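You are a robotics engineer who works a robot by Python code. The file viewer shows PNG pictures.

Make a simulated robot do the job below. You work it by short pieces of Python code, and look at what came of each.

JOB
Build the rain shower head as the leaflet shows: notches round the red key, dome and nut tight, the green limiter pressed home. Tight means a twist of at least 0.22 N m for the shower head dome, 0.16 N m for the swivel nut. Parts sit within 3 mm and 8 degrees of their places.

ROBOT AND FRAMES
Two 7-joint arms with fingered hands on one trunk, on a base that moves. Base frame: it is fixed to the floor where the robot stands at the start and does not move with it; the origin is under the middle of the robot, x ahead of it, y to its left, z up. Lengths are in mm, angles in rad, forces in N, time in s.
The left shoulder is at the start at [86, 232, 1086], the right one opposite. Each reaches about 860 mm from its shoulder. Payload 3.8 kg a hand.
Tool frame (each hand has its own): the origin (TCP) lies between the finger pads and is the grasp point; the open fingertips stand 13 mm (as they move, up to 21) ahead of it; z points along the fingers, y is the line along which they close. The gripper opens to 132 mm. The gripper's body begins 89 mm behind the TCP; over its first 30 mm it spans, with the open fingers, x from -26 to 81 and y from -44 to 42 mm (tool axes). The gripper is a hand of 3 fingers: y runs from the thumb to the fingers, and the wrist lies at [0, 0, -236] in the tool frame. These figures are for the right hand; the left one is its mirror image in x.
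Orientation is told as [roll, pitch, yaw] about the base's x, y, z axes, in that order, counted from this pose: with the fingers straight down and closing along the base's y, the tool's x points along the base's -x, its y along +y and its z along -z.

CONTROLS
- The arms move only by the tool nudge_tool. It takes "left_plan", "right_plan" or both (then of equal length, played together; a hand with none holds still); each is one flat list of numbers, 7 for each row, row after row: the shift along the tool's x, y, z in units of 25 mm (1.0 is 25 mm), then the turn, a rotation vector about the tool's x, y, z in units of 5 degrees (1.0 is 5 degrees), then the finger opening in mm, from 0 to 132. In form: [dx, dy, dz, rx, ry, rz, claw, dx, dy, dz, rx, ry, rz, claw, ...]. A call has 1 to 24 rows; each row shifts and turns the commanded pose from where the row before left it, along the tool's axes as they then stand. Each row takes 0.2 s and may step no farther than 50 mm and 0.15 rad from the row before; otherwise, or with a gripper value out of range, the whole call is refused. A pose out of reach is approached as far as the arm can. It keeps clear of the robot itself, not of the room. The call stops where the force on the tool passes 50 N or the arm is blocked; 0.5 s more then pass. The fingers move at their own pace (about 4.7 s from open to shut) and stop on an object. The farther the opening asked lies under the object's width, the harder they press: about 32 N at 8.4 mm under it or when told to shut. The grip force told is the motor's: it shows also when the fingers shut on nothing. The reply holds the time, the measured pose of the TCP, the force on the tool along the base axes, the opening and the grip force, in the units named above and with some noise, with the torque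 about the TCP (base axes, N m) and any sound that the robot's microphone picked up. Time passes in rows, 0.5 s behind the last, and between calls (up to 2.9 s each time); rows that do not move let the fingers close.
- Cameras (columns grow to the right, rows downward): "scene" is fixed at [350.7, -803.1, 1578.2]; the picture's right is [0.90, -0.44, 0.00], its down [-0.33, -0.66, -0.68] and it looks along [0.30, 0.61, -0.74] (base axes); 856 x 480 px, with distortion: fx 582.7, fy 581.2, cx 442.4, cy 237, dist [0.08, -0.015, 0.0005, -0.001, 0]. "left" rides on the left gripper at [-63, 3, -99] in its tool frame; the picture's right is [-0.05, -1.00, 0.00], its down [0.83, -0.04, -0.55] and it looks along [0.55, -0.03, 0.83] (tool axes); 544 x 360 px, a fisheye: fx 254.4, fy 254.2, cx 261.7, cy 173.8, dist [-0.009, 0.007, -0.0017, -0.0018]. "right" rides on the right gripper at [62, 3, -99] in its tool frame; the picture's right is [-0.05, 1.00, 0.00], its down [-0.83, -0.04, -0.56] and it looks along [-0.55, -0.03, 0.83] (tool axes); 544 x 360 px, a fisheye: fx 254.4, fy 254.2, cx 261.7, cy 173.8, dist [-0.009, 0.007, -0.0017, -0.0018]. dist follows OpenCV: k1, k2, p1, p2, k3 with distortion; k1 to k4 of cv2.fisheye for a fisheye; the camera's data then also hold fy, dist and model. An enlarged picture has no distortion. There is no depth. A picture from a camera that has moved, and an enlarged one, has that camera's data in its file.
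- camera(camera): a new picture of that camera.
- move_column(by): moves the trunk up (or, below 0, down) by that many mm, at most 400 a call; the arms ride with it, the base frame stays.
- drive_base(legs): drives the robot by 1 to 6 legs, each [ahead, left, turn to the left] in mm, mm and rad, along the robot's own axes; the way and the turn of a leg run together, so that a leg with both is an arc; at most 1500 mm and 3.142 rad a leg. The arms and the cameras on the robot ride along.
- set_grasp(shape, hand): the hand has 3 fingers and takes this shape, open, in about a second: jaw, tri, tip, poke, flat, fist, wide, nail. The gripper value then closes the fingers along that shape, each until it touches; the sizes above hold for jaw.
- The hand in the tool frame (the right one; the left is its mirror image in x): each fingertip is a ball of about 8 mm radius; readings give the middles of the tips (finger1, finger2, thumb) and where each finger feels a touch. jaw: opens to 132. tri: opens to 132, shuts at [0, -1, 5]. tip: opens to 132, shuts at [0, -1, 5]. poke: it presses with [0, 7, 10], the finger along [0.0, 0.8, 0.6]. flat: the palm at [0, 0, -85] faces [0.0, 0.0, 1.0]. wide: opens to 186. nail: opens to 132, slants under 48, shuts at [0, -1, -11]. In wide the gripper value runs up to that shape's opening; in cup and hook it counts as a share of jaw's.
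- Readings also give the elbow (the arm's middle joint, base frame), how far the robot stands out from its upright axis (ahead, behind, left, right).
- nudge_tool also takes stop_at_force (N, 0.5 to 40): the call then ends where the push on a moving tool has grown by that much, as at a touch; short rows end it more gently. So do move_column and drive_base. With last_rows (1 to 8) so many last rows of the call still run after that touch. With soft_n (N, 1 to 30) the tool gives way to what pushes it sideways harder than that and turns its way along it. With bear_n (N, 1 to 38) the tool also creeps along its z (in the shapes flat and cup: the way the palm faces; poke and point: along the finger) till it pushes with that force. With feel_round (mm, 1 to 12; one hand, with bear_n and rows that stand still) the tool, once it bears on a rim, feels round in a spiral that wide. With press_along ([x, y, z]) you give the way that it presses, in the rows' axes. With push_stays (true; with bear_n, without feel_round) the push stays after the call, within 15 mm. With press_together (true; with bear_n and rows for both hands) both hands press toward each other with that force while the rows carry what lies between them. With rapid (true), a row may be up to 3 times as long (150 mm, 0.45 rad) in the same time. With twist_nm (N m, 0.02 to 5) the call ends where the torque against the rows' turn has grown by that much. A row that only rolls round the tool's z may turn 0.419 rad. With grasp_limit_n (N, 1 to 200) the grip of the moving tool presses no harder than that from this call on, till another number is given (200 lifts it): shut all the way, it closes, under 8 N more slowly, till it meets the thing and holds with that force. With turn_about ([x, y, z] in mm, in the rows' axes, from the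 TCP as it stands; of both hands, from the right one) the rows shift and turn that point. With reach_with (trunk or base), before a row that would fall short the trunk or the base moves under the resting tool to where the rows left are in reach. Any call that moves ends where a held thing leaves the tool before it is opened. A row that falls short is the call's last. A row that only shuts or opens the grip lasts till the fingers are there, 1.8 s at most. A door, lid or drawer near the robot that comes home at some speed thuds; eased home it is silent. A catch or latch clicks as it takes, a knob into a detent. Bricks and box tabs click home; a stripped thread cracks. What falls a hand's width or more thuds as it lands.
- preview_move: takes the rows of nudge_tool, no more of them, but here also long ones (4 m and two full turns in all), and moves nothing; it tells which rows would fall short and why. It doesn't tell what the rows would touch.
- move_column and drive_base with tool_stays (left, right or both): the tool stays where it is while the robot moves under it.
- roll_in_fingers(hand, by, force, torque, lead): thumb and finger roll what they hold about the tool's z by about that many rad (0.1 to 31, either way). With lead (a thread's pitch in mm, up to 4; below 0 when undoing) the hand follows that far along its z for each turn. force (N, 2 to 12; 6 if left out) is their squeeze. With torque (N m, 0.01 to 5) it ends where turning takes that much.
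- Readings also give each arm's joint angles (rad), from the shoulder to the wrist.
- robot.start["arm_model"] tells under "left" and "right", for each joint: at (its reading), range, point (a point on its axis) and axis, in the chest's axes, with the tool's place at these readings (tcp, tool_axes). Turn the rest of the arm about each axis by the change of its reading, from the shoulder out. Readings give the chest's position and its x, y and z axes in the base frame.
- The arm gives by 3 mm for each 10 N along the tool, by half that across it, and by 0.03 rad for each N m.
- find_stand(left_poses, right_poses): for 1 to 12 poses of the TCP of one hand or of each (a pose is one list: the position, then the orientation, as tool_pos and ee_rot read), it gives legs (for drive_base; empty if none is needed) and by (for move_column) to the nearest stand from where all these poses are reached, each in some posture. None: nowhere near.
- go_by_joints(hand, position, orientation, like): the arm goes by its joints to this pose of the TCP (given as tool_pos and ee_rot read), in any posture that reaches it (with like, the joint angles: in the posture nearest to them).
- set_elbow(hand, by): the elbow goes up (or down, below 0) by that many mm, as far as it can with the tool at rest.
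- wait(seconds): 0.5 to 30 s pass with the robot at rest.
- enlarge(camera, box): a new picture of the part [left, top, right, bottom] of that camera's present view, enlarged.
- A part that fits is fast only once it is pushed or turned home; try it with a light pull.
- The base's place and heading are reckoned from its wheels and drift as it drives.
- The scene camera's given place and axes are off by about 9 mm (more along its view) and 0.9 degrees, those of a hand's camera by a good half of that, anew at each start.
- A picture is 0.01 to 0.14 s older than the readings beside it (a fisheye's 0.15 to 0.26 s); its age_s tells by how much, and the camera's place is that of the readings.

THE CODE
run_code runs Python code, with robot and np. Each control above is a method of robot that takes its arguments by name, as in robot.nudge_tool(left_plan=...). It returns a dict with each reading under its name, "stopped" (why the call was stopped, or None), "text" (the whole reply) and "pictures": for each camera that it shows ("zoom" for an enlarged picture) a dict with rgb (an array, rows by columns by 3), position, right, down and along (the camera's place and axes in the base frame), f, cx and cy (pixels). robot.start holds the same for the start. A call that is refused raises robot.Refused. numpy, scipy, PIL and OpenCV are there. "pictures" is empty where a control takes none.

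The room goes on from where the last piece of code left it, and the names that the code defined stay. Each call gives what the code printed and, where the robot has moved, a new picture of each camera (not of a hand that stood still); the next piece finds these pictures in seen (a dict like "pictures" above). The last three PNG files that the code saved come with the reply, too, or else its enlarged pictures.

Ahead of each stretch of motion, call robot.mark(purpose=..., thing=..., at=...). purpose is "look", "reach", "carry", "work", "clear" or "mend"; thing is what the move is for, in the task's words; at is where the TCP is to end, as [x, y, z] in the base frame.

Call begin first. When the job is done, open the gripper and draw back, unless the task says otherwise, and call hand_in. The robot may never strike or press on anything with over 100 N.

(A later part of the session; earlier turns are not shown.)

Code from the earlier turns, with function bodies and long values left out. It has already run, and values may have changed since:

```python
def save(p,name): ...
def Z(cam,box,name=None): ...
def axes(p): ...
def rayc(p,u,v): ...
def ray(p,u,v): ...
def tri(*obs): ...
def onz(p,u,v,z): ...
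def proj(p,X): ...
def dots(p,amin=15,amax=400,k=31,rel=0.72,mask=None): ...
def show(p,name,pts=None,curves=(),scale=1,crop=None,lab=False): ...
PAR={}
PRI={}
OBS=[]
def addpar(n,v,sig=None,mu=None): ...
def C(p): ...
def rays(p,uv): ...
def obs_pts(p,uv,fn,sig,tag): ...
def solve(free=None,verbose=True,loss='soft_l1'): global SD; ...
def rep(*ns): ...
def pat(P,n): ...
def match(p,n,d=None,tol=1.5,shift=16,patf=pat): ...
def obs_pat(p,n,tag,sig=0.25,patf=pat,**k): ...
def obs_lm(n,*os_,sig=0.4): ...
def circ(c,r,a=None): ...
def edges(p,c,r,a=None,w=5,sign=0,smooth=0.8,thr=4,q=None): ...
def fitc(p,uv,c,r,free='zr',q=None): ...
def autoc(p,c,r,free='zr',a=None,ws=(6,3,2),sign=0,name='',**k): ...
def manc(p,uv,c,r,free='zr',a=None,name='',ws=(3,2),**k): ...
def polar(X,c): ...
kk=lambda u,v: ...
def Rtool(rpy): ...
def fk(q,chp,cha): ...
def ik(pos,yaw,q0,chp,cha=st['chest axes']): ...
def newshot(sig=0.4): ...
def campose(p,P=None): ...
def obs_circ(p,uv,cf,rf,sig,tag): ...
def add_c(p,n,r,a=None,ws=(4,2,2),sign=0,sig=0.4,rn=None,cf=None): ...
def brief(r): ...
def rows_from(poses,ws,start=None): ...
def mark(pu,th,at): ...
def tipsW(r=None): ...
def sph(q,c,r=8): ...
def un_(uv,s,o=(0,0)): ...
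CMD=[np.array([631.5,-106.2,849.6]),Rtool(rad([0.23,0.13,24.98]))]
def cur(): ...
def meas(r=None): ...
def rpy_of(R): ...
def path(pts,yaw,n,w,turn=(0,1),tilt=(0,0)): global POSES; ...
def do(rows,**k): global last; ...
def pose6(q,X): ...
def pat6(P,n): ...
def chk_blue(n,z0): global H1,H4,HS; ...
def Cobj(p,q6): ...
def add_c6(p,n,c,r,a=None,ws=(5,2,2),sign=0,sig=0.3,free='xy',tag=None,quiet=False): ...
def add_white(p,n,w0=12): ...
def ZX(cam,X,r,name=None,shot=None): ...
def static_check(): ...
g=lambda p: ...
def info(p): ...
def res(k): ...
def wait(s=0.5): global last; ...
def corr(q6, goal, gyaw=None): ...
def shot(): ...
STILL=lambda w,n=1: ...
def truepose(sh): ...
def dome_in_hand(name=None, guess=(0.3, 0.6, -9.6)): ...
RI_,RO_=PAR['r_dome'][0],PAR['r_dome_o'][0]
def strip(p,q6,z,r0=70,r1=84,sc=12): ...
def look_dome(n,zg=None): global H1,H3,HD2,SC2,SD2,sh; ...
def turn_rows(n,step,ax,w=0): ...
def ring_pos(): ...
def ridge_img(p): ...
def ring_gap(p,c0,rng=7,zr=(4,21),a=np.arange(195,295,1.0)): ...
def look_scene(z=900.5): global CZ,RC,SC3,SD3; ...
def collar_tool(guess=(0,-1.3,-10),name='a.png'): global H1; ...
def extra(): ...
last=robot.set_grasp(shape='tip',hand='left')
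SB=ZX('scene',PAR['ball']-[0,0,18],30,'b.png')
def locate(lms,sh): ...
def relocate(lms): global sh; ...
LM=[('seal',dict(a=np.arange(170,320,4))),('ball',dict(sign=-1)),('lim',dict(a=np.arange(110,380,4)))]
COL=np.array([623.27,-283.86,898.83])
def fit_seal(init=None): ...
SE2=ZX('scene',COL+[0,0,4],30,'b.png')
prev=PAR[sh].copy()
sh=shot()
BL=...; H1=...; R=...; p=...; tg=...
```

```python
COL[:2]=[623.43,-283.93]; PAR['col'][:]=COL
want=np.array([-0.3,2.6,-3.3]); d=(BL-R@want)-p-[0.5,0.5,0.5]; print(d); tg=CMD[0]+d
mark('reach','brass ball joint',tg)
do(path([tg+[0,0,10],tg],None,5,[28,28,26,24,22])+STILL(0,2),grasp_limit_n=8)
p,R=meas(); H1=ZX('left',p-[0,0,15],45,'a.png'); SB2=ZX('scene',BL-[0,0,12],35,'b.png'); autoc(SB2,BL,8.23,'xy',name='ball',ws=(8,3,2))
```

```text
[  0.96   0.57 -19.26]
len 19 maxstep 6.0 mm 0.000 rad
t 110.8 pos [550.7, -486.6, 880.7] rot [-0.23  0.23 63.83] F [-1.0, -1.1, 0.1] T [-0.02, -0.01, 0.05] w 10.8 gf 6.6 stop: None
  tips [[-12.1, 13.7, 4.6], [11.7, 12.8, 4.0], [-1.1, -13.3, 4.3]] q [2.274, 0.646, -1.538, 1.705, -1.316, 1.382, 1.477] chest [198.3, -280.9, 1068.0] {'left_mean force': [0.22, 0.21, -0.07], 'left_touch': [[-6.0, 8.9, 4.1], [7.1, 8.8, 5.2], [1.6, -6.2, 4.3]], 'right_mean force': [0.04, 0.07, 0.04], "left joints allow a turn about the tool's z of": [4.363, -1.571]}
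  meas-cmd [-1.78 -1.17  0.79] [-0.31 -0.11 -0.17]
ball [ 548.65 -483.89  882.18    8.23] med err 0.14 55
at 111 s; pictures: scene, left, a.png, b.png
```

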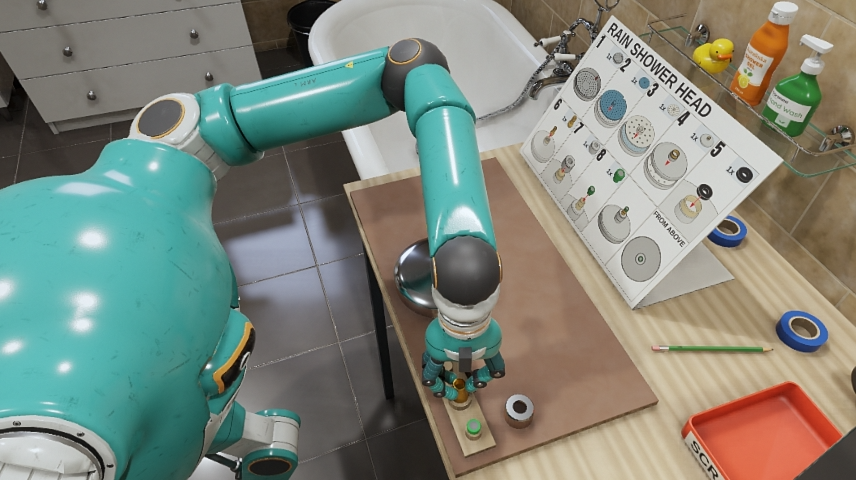

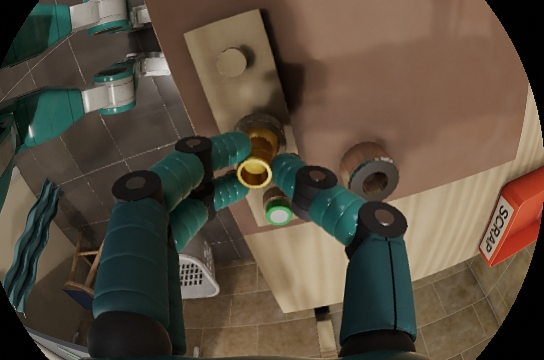

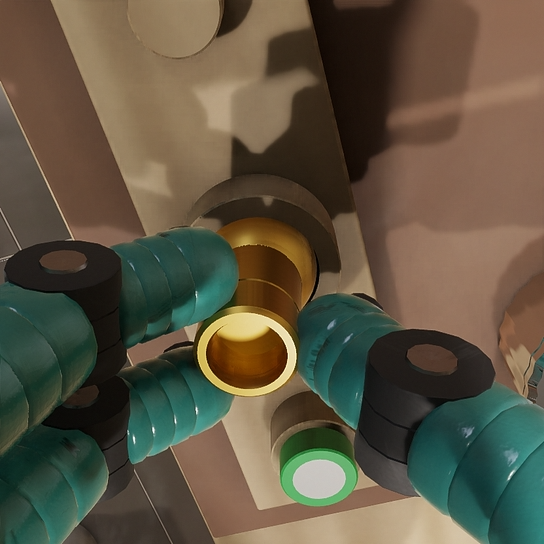

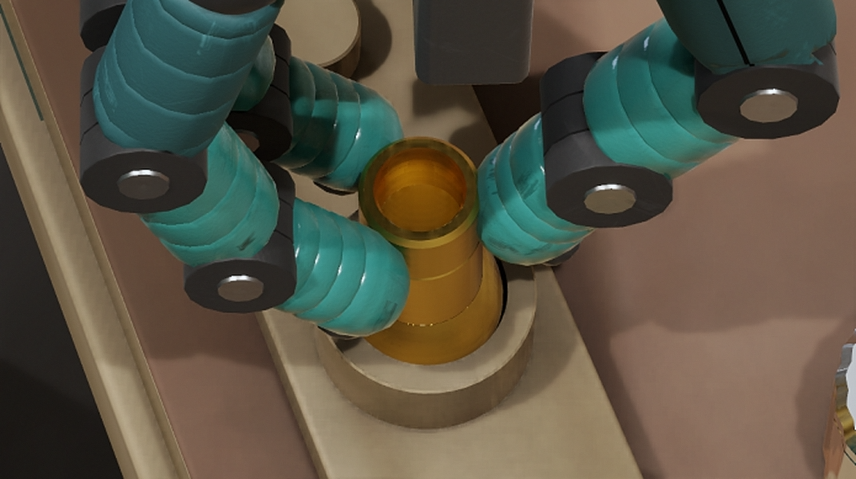

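```python
tg=CMD[0]+[0,0,24]
mark('carry','brass ball joint',tg)
do(path([tg],None,5,0))
p,R=meas(); H1=ZX('left',p-[0,0,25],50,'a.png'); SB2=ZX('scene',BL-[0,0,0],45,'b.png'); SL=ZX('scene',PAR['lim']-[0,0,8],22); autoc(SL,PAR['lim'],6,'xy',name='lim'); print(PAR['lim'])
```

```text
len 24 maxstep 7.4 mm 0.000 rad
t 112.3 pos [550.7, -486.2, 903.3] rot [-0.23  0.23 63.83] F [0.1, 0.3, -0.5] T [-0.01, 0.01, 0.0] w 10.7 gf 7.9 stop: None
  tips [[-12.1, 13.7, 4.6], [11.7, 12.8, 4.0], [-0.4, -11.6, 4.0]] q [2.304, 0.656, -1.511, 1.695, -1.281, 1.419, 1.464] chest [198.3, -280.8, 1068.0] {'left_touch': [[-6.9, 9.7, 4.3], [6.5, 8.9, 5.3], [0.1, -5.7, 4.4]], "left joints allow a turn about the tool's z of": [4.363, -2.094]}
  meas-cmd [-1.78 -0.77 -0.61] [-0.31 -0.11 -0.17]
lim [ 542.02 -533.62  860.68    6.  ] med err 0.03 72
[ 541.99 -533.58  860.68]
at 112 s; pictures: scene, left, a.png, b.png
```

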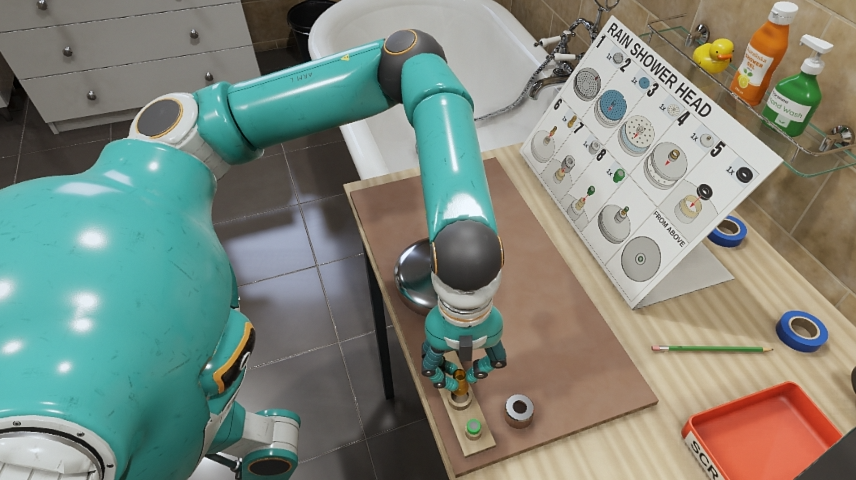

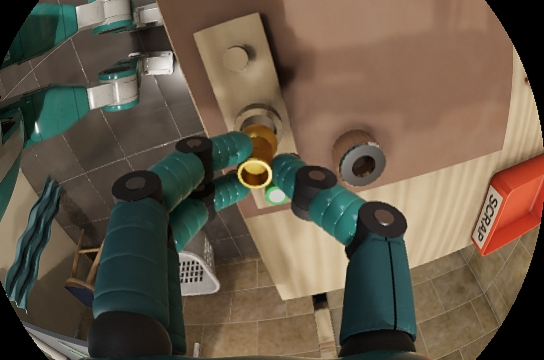

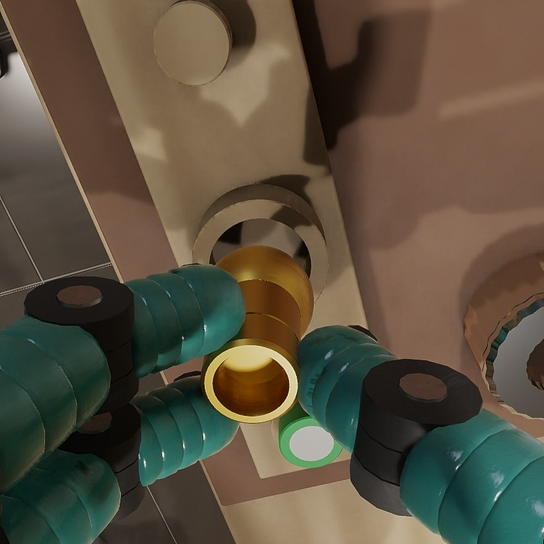

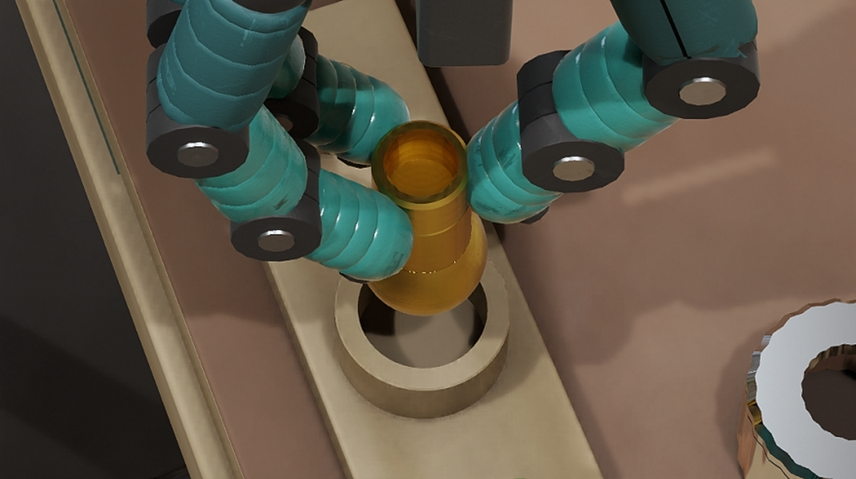

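```python
tg=COL-CMD[1]@[-0.3,2.3,0]+[0.6,0.0,46]
mark('carry','brass ball joint',tg)
do(path([CMD[0]+[5,14,35],tg+[-12,-32,20],tg],None,10,0)+STILL(0,2))
sh=shot(); p,R=meas(); H1=ZX('left',p-[0,0,25],40,None,sh); SB2=ZX('scene',COL+[0,0,25],36)
show(H1,'a.png',scale=1.5); show(SB2,'b.png',scale=1.5)
st1,_=autoc(SB,BL-[0,0,5],9,'r',a=np.r_[-42:-22:2,138:158:2],name='stem'); 
gv,_=manc(SB,[(425,272),(385,260),(470,258)],BL-[0,0,10],st1[3],'z',a=np.arange(200,280,3),name='groove',ws=(2,))
jn,_=manc(SB,[(425,326),(385,313),(470,311)],BL-[0,0,22],st1[3],'z',a=np.arange(200,280,3),name='junction',ws=(2,))
```

```text
len 231 maxstep 35.7 mm 0.000 rad
t 114.7 pos [624.7, -284.5, 944.4] rot [-0.46 -0.17 63.88] F [0.0, -0.6, -0.3] T [0.0, 0.02, -0.01] w 10.7 gf 8.3 stop: None
  tips [[-12.1, 13.7, 4.6], [11.7, 12.8, 4.0], [-0.4, -11.6, 4.0]] q [2.271, 1.323, -1.473, 2.087, -1.227, 1.515, 1.206] chest [198.4, -280.9, 1067.5] {'left_mean force': [0.21, -0.42, -0.45], 'left_touch': [[-7.0, 8.9, 3.9], [6.4, 8.9, 4.9], [0.9, -6.0, 3.8]], 'right_mean force': [-0.21, -0.05, 0.3], "left joints allow a turn about the tool's z of": [4.189, -1.92]}
  meas-cmd [-1.27  0.71 -0.43] [-0.05 -0.49 -0.12]
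stem [ 548.36 -484.56  877.18    9.05] med err 0.04 20
groove [ 548.36 -484.56  871.93    9.05] med err 0.07 20
junction [ 548.36 -484.56  858.31    9.05] med err 0.03 27
at 115 s; pictures: scene, left, a.png, b.png
```

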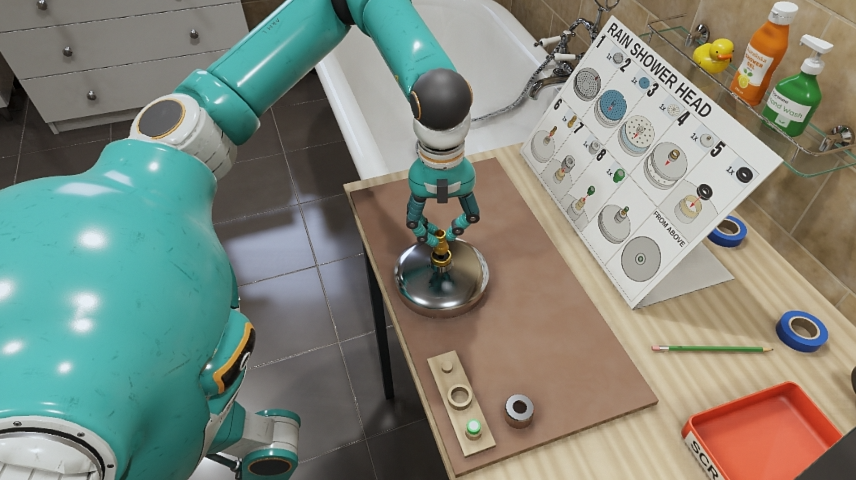

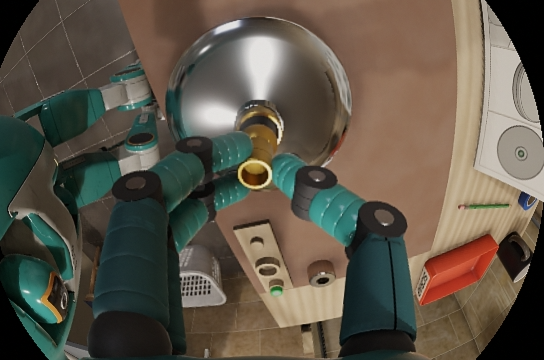

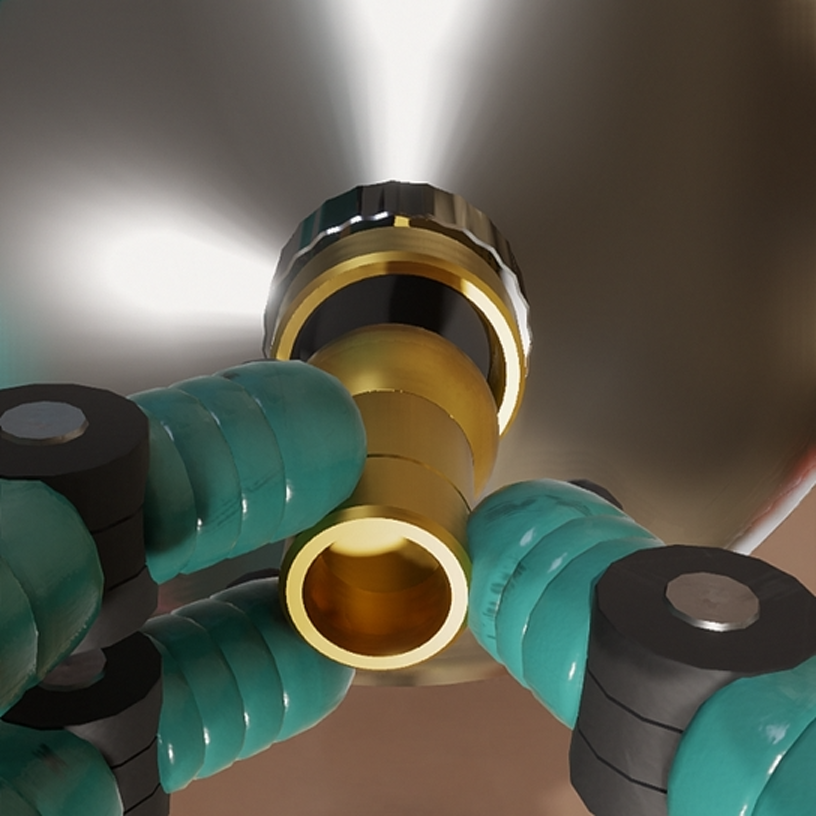

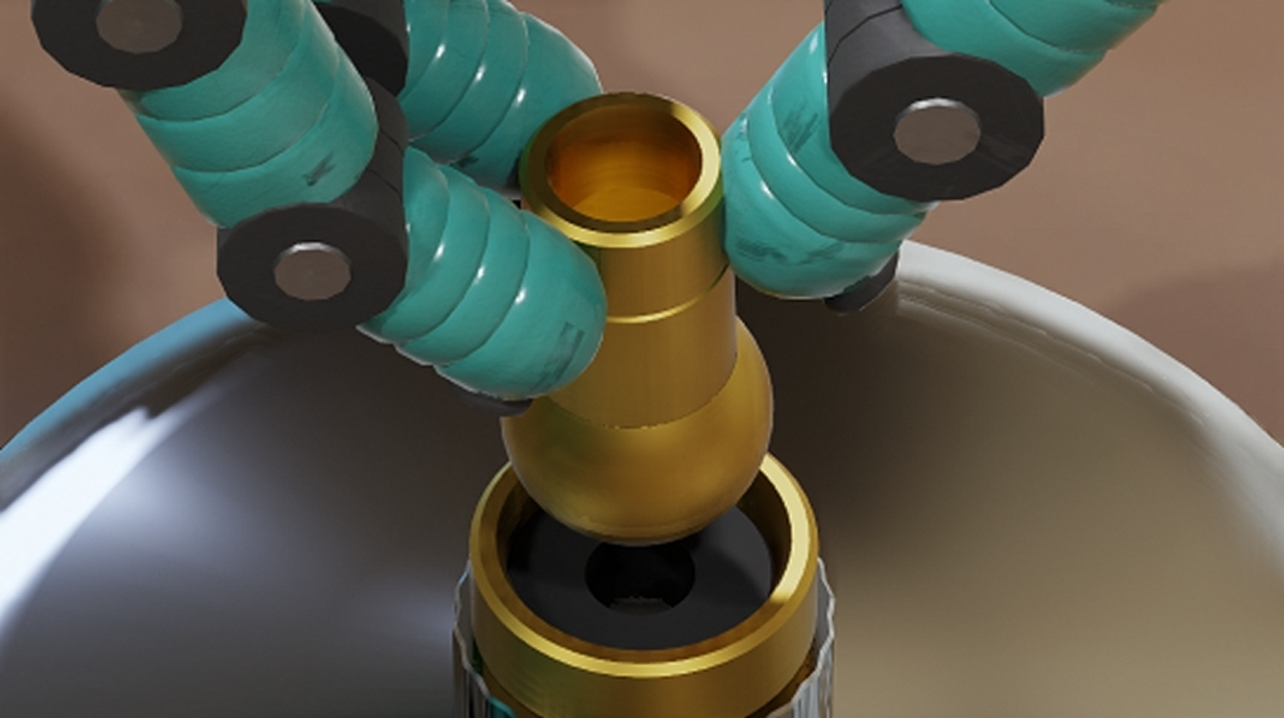

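```python
def sph_edges(p,c,r,angs,w):
    q=C(p); d=c-q['position']; L=np.linalg.norm(d); d/=L; a=np.array(q['right'])-d*(d@q['right']); a/=np.linalg.norm(a); b=np.cross(d,a)
    Rm=np.array([a,b,d]).T; qq=dict(q); qq.update(position=Rm.T@(q['position']-c),right=Rm.T@q['right'],down=Rm.T@q['down'],along=Rm.T@q['along'])
    return edges(p,np.zeros(3),r/np.sqrt(1-(r/L)**2),angs,w,0,q=qq)
def obs_sph(p,uv,cf,rf,sig=0.3):
    D0=rays(p,uv)
    def f(P):
        o,R=campose(p,P); return (np.linalg.norm(np.cross((cf(P)-o)@R,D0),axis=1)-rf(P))/sig
    OBS.append(('sph'+p['cam'][0],f,sig))
OBS.clear(); addpar('bt',[*(p+R@[0,3,-3]),0,0,0],[50,50,50,.2,.2,1e-4]); addpar('bs',[31.8,12],[0.3,0.2])
cf=lambda P:pose6(P['bt'],np.array([[0,0,-P['bs'][0]]]))[0]; rf=lambda P:P['bs'][1]
obs_pts(H1,un_((377,593),1.5),lambda P:P['bt'][:3],0.2,'t'); obs_pts(SB2,un_((622,163),1.5),lambda P:P['bt'][:3],0.2,'t')
obs_sph(H1,un_([(397,324),(498,430),(320,352),(470,358)],1.5),cf,rf); obs_sph(SB2,un_([(637,546),(773,410),(503,420)],1.5),cf,rf)
obs_circ(H1,un_([(398,274),(507,380),(291,352),(470,300)],1.5),lambda P:COL,lambda P:RI_,0.2,'t')
solve(['bt',sh],verbose=False)
HN=ZX('left',PAR['nut'],25,None,sh); HL=ZX('left',PAR['lim'],22,None,sh)
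for ws in ((8,4,2),(3,2)):
    OBS.clear(); qt=ws[0]>3
    add_c6(H1,'bt',[0,0,0],8.23,ws=ws,sign=-1,quiet=qt); add_c6(SB2,'bt',[0,0,0],6.74,ws=(3,2),quiet=qt)
    add_c(H1,'col',0,a=np.arange(-30,140,3),sign=1,ws=(4,2)); add_c(HL,'lim',0,ws=(ws[0]+3,3,2))
    obs_sph(H1,sph_edges(H1,cf(PAR),12,np.arange(-140,20,4),3),cf,rf); obs_sph(SB2,sph_edges(SB2,cf(PAR),12,np.r_[-35:60:3,120:175:3],3),cf,rf)
    solve(['bt','bs',sh],verbose=False)
res(len(OBS)); rep('bt','bs',sh); print('top',PAR['bt'][:3]-COL,'ball',cf(PAR)-COL)
for q_,nm in ((H1,'a.png'),(SB2,'b.png')): show(q_,nm,curves=[proj(Cobj(q_,PAR['bt']),circ([0,0,z],r,np.arange(0,360,15))) for z,r in ((0,6.74),(-10.25,9.05),(-23.9,9.05))]+[proj(C(q_),circ(COL,RI_,np.arange(0,360,10))),sph(C(q_),cf(PAR),12)],scale=1.5)
```

```text
col left [ 623.44 -283.8   898.83   13.13] med err 0.00 57
    off [0.01 0.13]
lim left [ 542.16 -533.46  860.68    5.99] med err 0.00 72
    off [0.17 0.12]
bt left c [0, 0, 0] 8.23 -> [0.   0.01 0.   8.23] err 0.00 72 / 72
bt scene c [0, 0, 0] 6.74 -> [0.   0.   0.   6.74] err 0.04 67 / 67
col left [ 623.46 -283.94  898.83   13.14] med err 0.00 57
    off [ 0.03 -0.01]
lim left [ 542.   -533.57  860.68    5.99] med err 0.01 72
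    off [0. 0.]
btl:0.02 bts:0.05 colCls22:0.04 limCls22:0.04 sphl:0.13 sphs:0.07
bt [ 621.98 -282.88  947.29   -0.24   -2.      0.  ] +- [0.08 0.12 0.15 0.16 0.13 0.01]
bs [31.96 12.01] +- [0.15 0.05]
s22 [ 0.14 -0.09  0.25  0.01 -0.01 -0.05] +- [0.21 0.14 0.48 0.07 0.1  0.04]
top [-1.45  1.05 48.46] ball [-0.34  0.91 16.53]
at 115 s; pictures: a.png, b.png
```

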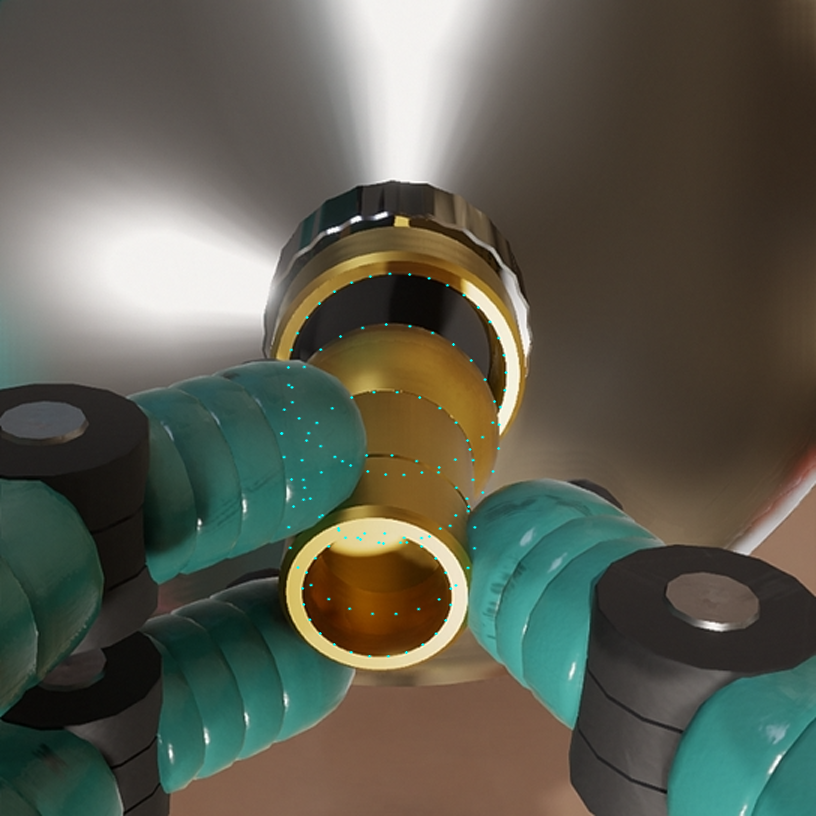

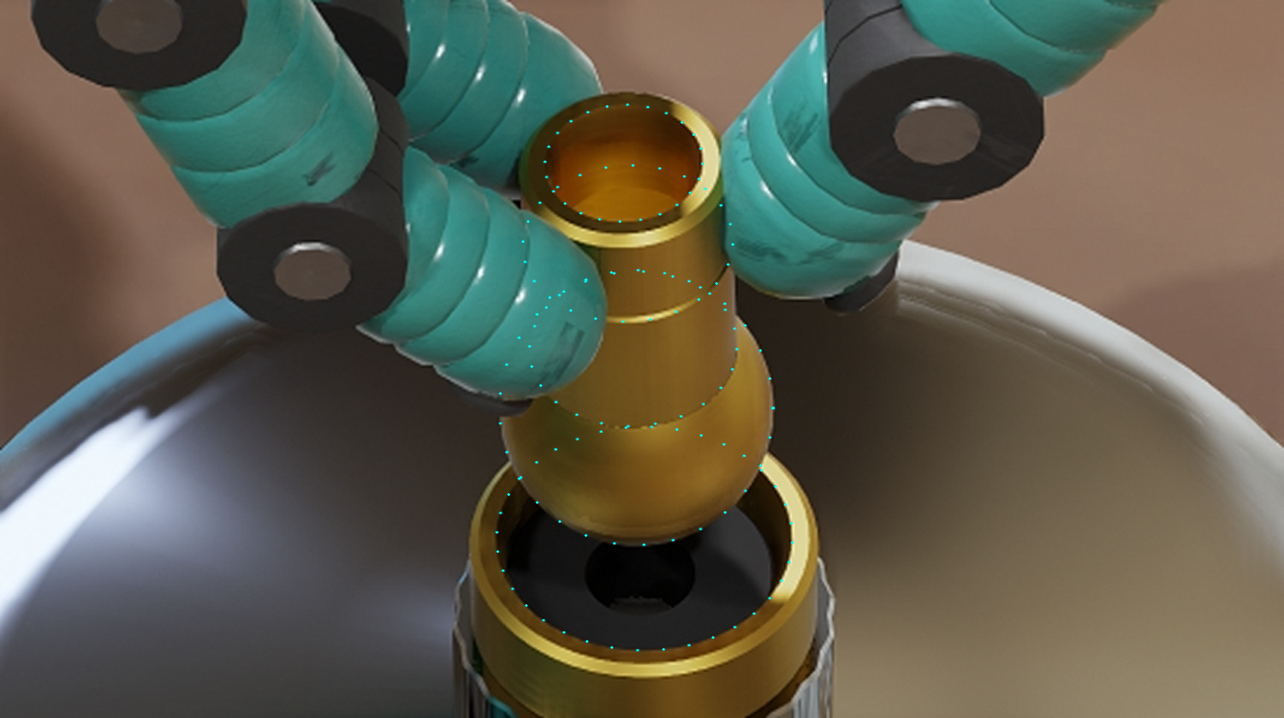

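```python
goal=np.r_[COL[:2]+[-0.1,0.1],PAR['bt'][2]-3]; tg,e=corr(PAR['bt'],goal); print(tg-CMD[0],e)
mark('carry','brass ball joint',tg-[0,0,7.5])
z0=CMD[0][2]
rows=path([[*tg[:2],z0-1],tg],e[2],3,0,turn=(0,0.9),tilt=e[:2])
Rt=POSES[-1][1]; dn=Rt.T@[0,0,-1]/25
for s in [1.4,1.6,1.6,1.2,0.8,0.6,0.6,0.6,0.5]: rows+=[*(dn*s),0,0,0,0]
do(rows+STILL(0,1),stop_at_force=2.5)
def fit_ball(sphere=True):
    global sh,H1,SB2
    prev=PAR[sh].copy(); sh=shot(); PAR[sh][:]=prev; p,R=meas()
    H1=ZX('left',p-[0,0,25],40,None,sh); SB2=ZX('scene',COL+[0,0,20],36); HL=ZX('left',PAR['lim'],22,None,sh)
    for ws in ((14,6,2),(6,3,2),(3,2)):
        OBS.clear(); qt=ws[0]>3
        add_c6(H1,'bt',[0,0,0],8.23,ws=ws,sign=-1,quiet=qt); add_c6(SB2,'bt',[0,0,0],8.4,ws=ws,a=np.arange(20,110,4),sign=-1,quiet=qt,sig=0.3 if qt else 3)
        if not qt: add_c6(SB2,'bt',[0,0,0],6.74,ws=(3,2))
        add_c(H1,'col',0,rn='r_col_o',a=np.arange(-10,130,3),sign=-1,ws=(min(ws[0],8),3,2)); add_c(HL,'lim',0,ws=(ws[0]+3,3,2))
        if ws[0]<10: obs_sph(H1,sph_edges(H1,cf(PAR),12,np.arange(-140,20,4),ws[0]),cf,rf); obs_sph(SB2,sph_edges(SB2,cf(PAR),12,np.r_[-35:20:3,160:175:3],ws[0]),cf,rf)
        solve(['bt',sh],verbose=False)
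    res(len(OBS)); rep('bt',sh); print('top',PAR['bt'][:3]-COL,'ball',cf(PAR)-COL)
    for q_,nm in ((H1,'a.png'),(SB2,'b.png')): show(q_,nm,curves=[proj(Cobj(q_,PAR['bt']),circ([0,0,z],r,np.arange(0,360,15))) for z,r in ((0,6.74),(-23.9,9.05))]+[proj(C(q_),circ(COL,RO_,np.arange(0,360,10))),sph(C(q_),cf(PAR),12)],scale=1.5)
PAR['bt'][:]=[*COL[:2],947.29+last['left_tool_pos'][2]-944.4,0,0,0]; PRI['bt']=(PAR['bt'].copy(),np.array([50,50,50,.03,.03,1e-4]))
fit_ball()
```

```text
[ 1.27 -0.94 -3.15] [ 1.9   0.66 64.02]
len 4 maxstep 1.8 mm 0.015 rad
t 117.5 pos [626.6, -286.9, 933.8] rot [ 1.49  0.69 63.66] F [-0.7, 0.1, -0.8] T [0.02, -0.02, 0.01] w 10.7 gf 8.2 stop: None
  tips [[-12.1, 13.7, 4.6], [11.7, 12.8, 4.0], [-0.4, -11.6, 4.0]] q [2.239, 1.311, -1.48, 2.063, -1.222, 1.501, 1.182] chest [198.4, -280.9, 1067.5] {'left_touch': [[-7.2, 9.2, 3.9], [6.8, 9.2, 5.0], [0.6, -6.6, 3.9]], "left joints allow a turn about the tool's z of": [4.189, -1.92]}
  meas-cmd [-0.63 -0.76  1.02] [-0.2  -0.36 -0.35]
no edges bt [0, 0, 0] 8.4
col left [ 624.56 -284.86  898.83   15.52] med err 0.03 32
    off [ 1.13 -0.93]
lim left [ 543.36 -534.02  860.68    8.89] med err 0.07 72
    off [ 1.37 -0.45]
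col left [ 624.16 -283.33  898.83   13.81] med err 0.14 37
    off [0.73 0.6 ]
lim left [ 541.88 -533.86  860.68    5.95] med err 0.00 72
    off [-0.11 -0.28]
bt left c [0, 0, 0] 8.23 -> [0.   0.01 0.   8.23] err 0.03 72 / 72
bt scene c [0, 0, 0] 8.4 -> [ 0.19 -0.16  0.    8.4 ] err 0.03 7 / 7
bt scene c [0, 0, 0] 6.74 -> [ 0.31 -0.09  0.    6.74] err 0.10 31 / 36
col left [ 623.16 -284.52  898.83   15.48] med err 0.01 32
    off [-0.27 -0.59]
lim left [ 541.99 -533.58  860.68    5.95] med err 0.00 72
    off [-0. -0.]
btl:0.03 bts:0.13 bts:0.11 colCls23:0.19 limCls23:0.05 sphl:0.15 sphs:0.17
bt [ 623.65 -286.23  935.37    0.06    0.08    0.  ] +- [0.09 0.11 0.16 0.2  0.15 0.01]
s23 [-0.92 -0.42  0.2   0.17  0.14 -0.04] +- [0.25 0.16 0.45 0.08 0.12 0.04]
top [ 0.22 -2.3  36.54] ball [ 0.18 -2.27  4.59]
at 118 s; pictures: scene, left, a.png, b.png
```

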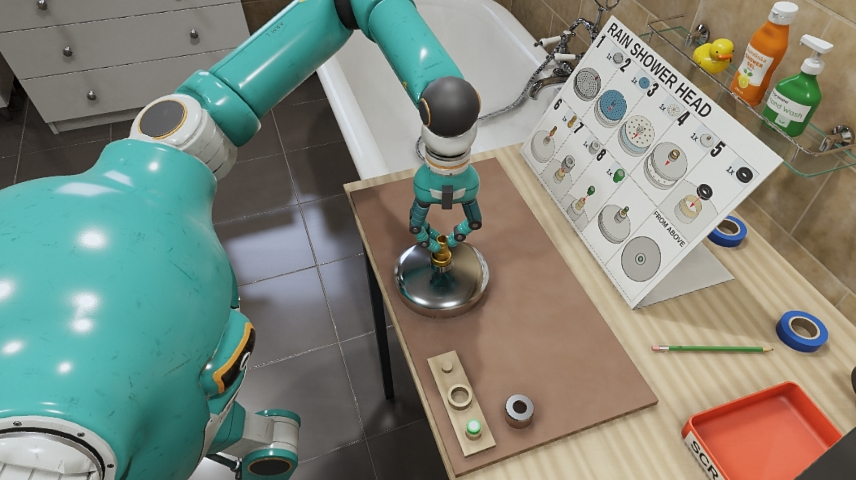

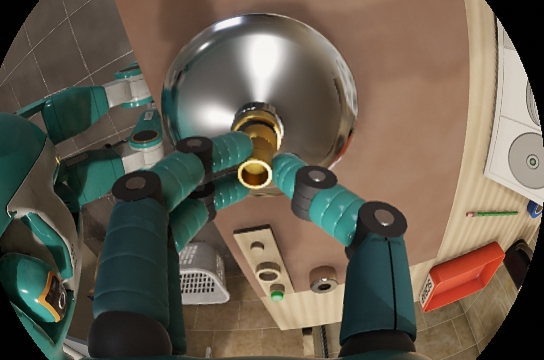

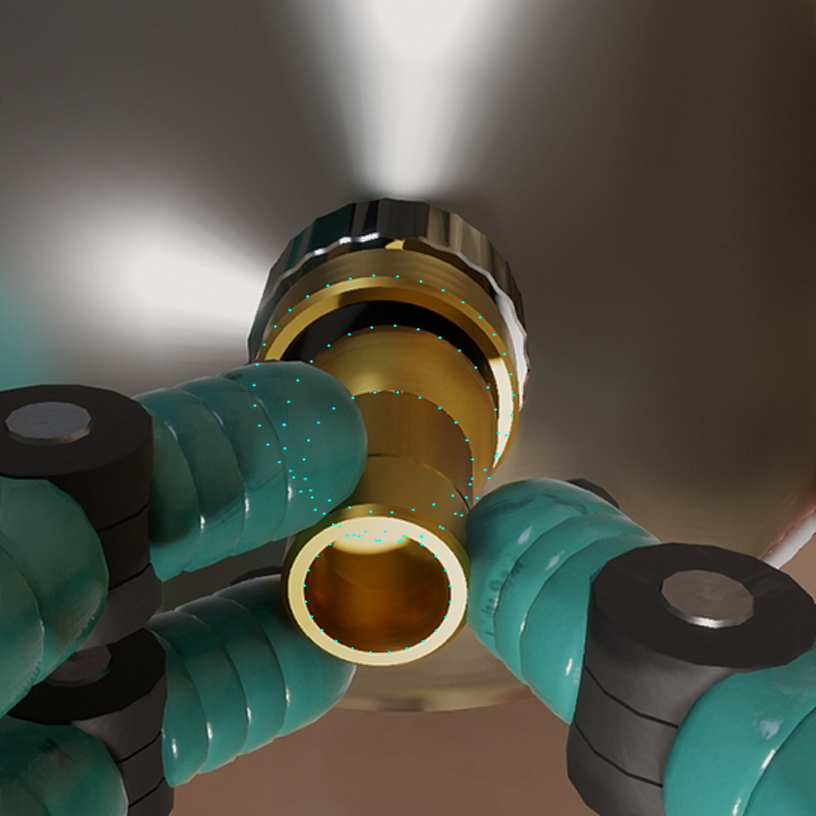

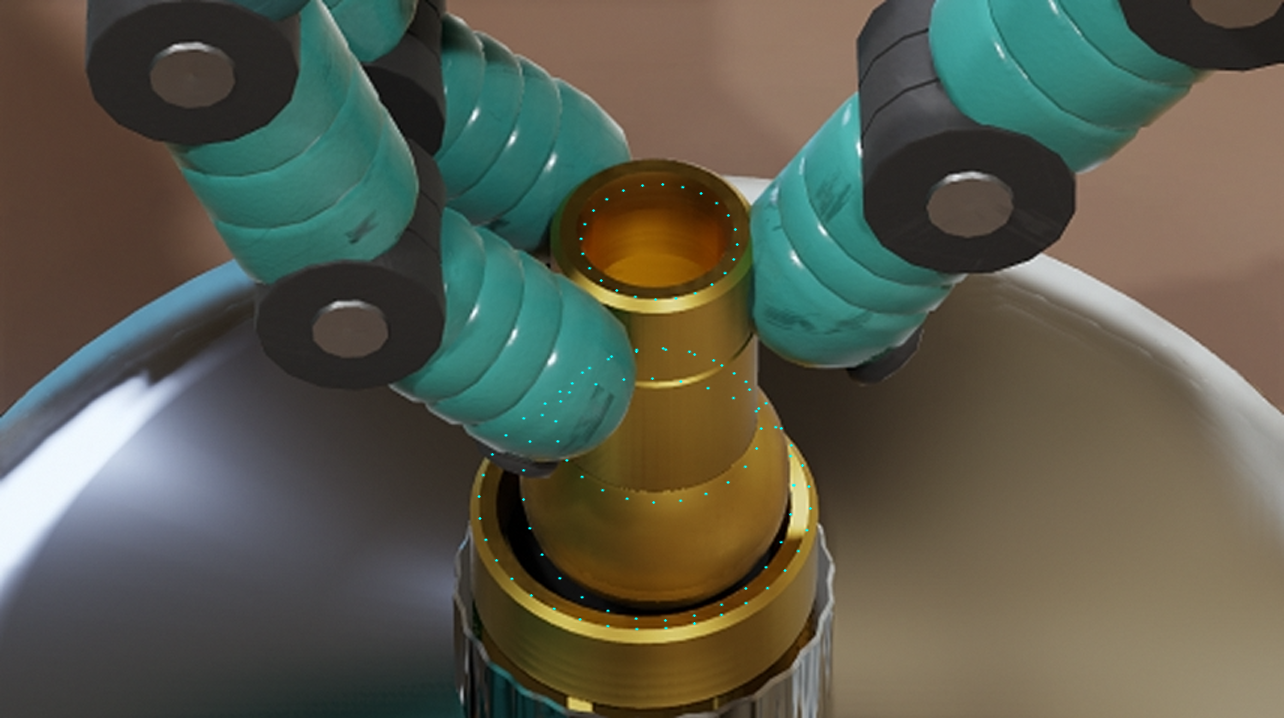

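```python
def fit_ball2(htop,stop,hsph,ssph,hcol):
    OBS.clear(); HL=ZX('left',PAR['lim'],22,None,sh)
    obs_pts(H1,un_(htop,1.5),lambda P:P['bt'][:3],0.1,'t'); obs_pts(SB2,un_(stop,1.5),lambda P:P['bt'][:3],0.1,'t')
    obs_sph(H1,un_(hsph,1.5),cf,rf); obs_sph(SB2,un_(ssph,1.5),cf,rf); obs_circ(H1,un_(hcol,1.5),lambda P:COL,lambda P:RI_,0.1,'t')
    solve(['bt',sh],verbose=False); OBS.clear()
    add_c6(H1,'bt',[0,0,0],8.23,ws=(3,2),sign=-1); add_c6(SB2,'bt',[0,0,0],6.74,ws=(2.5,2))
    add_c(H1,'col',0,a=np.arange(-30,130,3),sign=1,ws=(3,2)); add_c(HL,'lim',0,ws=(6,3,2))
    obs_sph(H1,sph_edges(H1,cf(PAR),12,np.arange(-130,0,4),3),cf,rf); obs_sph(SB2,sph_edges(SB2,cf(PAR),12,np.r_[-35:60:3,120:175:3],3),cf,rf)
    solve(['bt',sh],verbose=False)
    res(len(OBS)); rep('bt',sh); print('top',PAR['bt'][:3]-COL,'ball',cf(PAR)-COL)
    for q_,nm in ((H1,'a.png'),(SB2,'b.png')): show(q_,nm,curves=[proj(Cobj(q_,PAR['bt']),circ([0,0,z],r,np.arange(0,360,15))) for z,r in ((0,6.74),(-23.9,9.05))]+[proj(C(q_),circ(COL,RI_,np.arange(0,360,10))),sph(C(q_),cf(PAR),12)],scale=1.5)
fit_ball2((378,591),(656,230),[(397,325),(498,430),(320,353)],[(655,604),(790,480),(521,490)],[(395,301),(499,405),(283,355)])
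```

```text
bt left c [0, 0, 0] 8.23 -> [-0.2  -0.16  0.    8.23] err 0.08 72 / 72
bt scene c [0, 0, 0] 6.74 -> [-0.06  0.19  0.    6.74] err 0.04 66 / 66
col left [ 623.38 -283.87  898.83   13.2 ] med err 0.01 54
    off [-0.05  0.06]
lim left [ 541.92 -534.15  860.68    5.99] med err 0.00 72
    off [-0.07 -0.57]
btl:0.02 bts:0.06 colCls23:0.06 limCls23:0.03 sphl:0.14 sphs:0.13
bt [ 623.88 -284.93  935.62   -0.14   -0.16   -0.  ] +- [0.07 0.1  0.11 0.15 0.12 0.01]
s23 [-0.87  1.11  0.41  0.04  0.02 -0.04] +- [0.23 0.13 0.38 0.07 0.12 0.04]
top [ 0.45 -1.   36.79] ball [ 0.54 -1.08  4.83]
at 118 s; pictures: a.png, b.png
```

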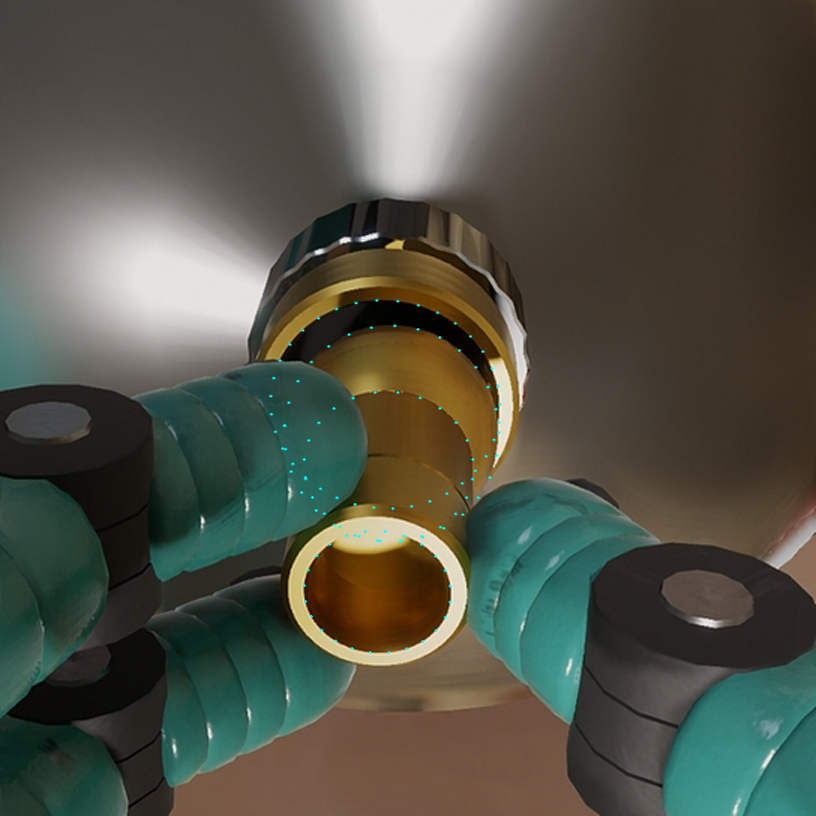

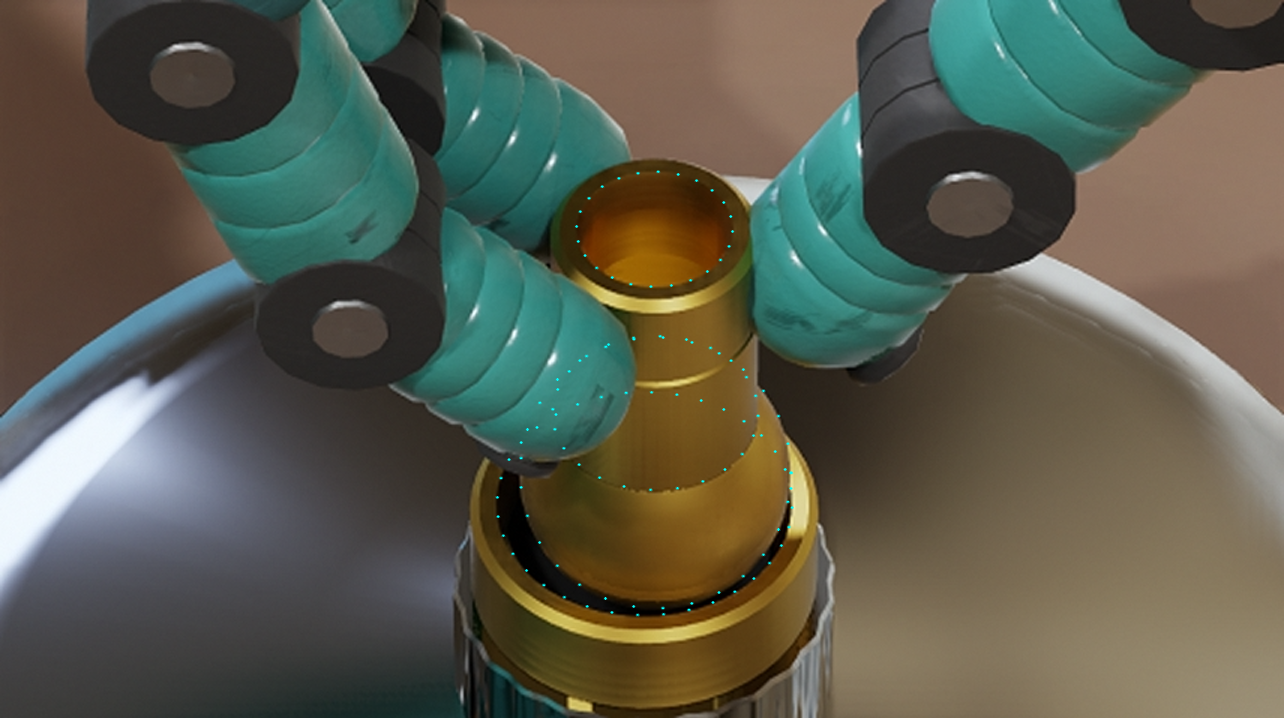

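```python
Rt=CMD[1]; rows=[]
for d in ([-0.25,0.5,-0.1],[-0.2,0.4,-0.2],[0,0,-0.4],[0,0,-0.5],[0,0,-0.5],[0,0,-0.5],[0,0,-0.5],[0,0,-0.5],[0,0,-0.5]): rows+=[*(Rt.T@np.array(d)/25),0,0,0,0]
mark('carry','brass ball joint',CMD[0]+[-0.45,0.9,-1.5])
do(rows+STILL(0,1),stop_at_force=2.5)
prev=PAR[sh].copy(); sh=shot(); PAR[sh][:]=prev; p,R=meas()
H1=ZX('left',p-[0,0,25],40,None,sh); SB2=ZX('scene',COL+[0,0,20],36); show(H1,'a.png',scale=1.5); show(SB2,'b.png',scale=1.5)
```

```text
t 119.2 pos [627.8, -285.3, 933.0] rot [ 1.49  0.69 63.66] F [-0.8, -0.5, 1.3] T [0.04, -0.04, 0.01] w 11.1 gf 8.3 stop: stopped in row 6 (left hand): the force on the tool changed by as much as was asked; the commanded pose now lies on the row's line, as far along as the tool got
  tips [[-12.2, 12.7, 4.5], [11.7, 12.8, 4.0], [-0.4, -11.6, 4.0]] q [2.238, 1.314, -1.478, 2.068, -1.223, 1.501, 1.183] chest [198.3, -280.9, 1067.5] {'left_touch': [[-7.5, 9.2, 3.8], [6.8, 9.4, 4.9], [-0.3, -5.7, 4.6]], "left joints allow a turn about the tool's z of": [4.189, -1.92], 'stopped in row 6 (left hand)': "the force on the tool changed by as much as was asked; the commanded pose now lies on the row's line, as far along as the tool got"}
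  meas-cmd [ 1.02 -0.06  3.92] [-0.2  -0.36 -0.35]
at 119 s; pictures: scene, a.png, b.png
```

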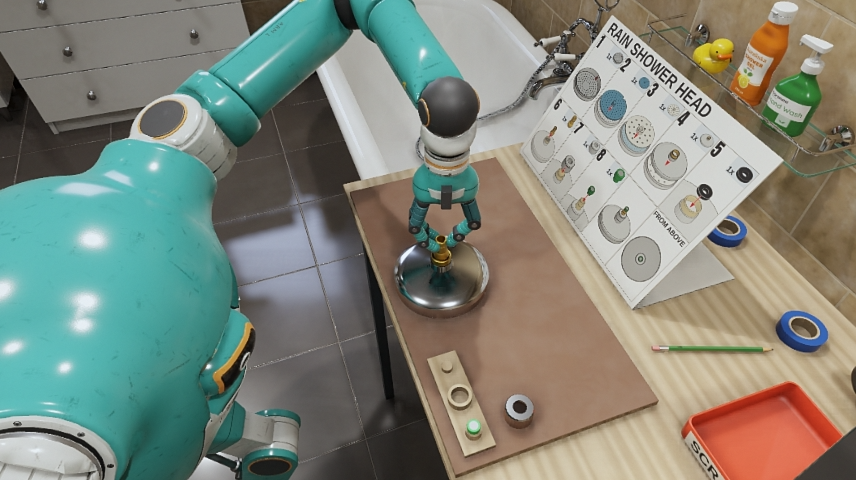

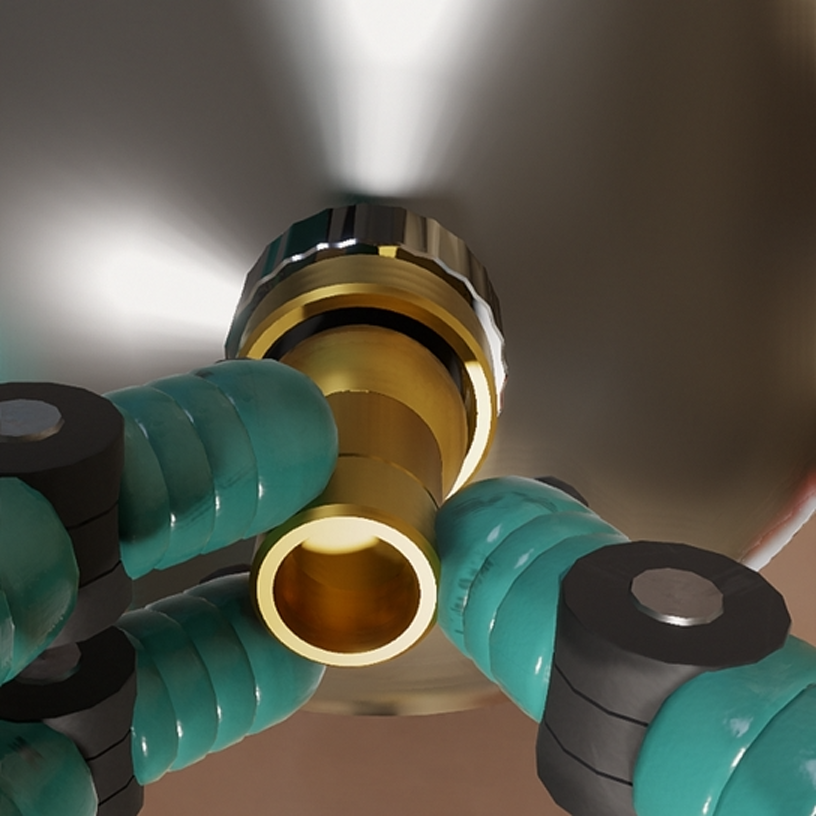

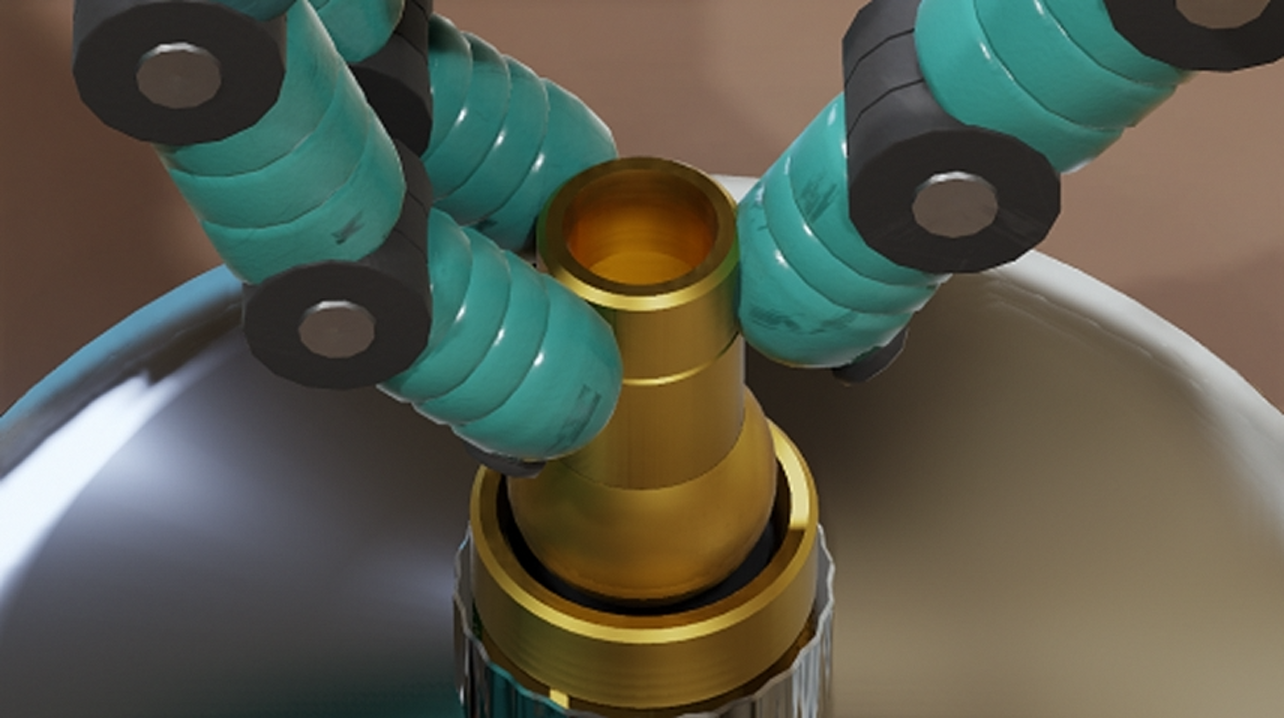

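```python
fit_ball2((346,591),(641,228),[(367,325),(467,430)],[(641,602),(776,480),(507,490)],[(370,308),(477,410),(262,358)])
mark('clear','brass ball joint',CMD[0])
do(STILL(17,2)); extra()
H1=ZX('left',p-[0,0,25],40,None,sh); SB2=ZX('scene',COL+[0,0,20],36); show(H1,'a.png',scale=1.5); show(SB2,'b.png',scale=1.5)
```

```text
bt left c [0, 0, 0] 8.23 -> [-0.07 -0.27  0.    8.23] err 0.08 72 / 72
bt scene c [0, 0, 0] 6.74 -> [-0.04  0.24  0.    6.74] err 0.04 66 / 66
col left [ 623.39 -283.82  898.83   13.19] med err 0.00 53
    off [-0.04  0.11]
lim left [ 542.05 -534.08  860.68    6.  ] med err 0.01 72
    off [ 0.05 -0.51]
btl:0.03 bts:0.06 colCls24:0.12 limCls24:0.04 sphl:0.04 sphs:0.10
bt [ 623.1  -283.81  935.24   -0.17   -0.12    0.  ] +- [0.07 0.1  0.11 0.15 0.12 0.01]
s24 [-0.47 -0.62  0.36 -0.04 -0.17 -0.04] +- [0.23 0.13 0.37 0.07 0.12 0.04]
top [-0.33  0.12 36.41] ball [-0.26  0.03  4.45]
t 120.7 pos [627.8, -285.2, 932.9] rot [ 1.49  0.69 63.66] F [-0.4, -0.4, 0.2] T [-0.02, 0.01, 0.01] w 17.0 gf 0.0 stop: None
  tips [[-12.1, 16.5, 4.9], [11.7, 15.8, 4.6], [0.2, -17.3, 4.5]] q [2.238, 1.316, -1.478, 2.068, -1.223, 1.501, 1.183] chest [198.3, -280.9, 1067.5] {'left_mean force': [-0.05, -0.11, 0.22], 'right_mean force': [0.11, 0.09, -0.13], "left joints allow a turn about the tool's z of": [4.189, -1.92]}
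  meas-cmd [ 0.   0.1 -0.1] [0. 0. 0.]
['t: 120.7', "left joints allow a turn about the tool's z of: [4.189, -1.92]"]
at 121 s; pictures: scene, left, a.png, b.png
```

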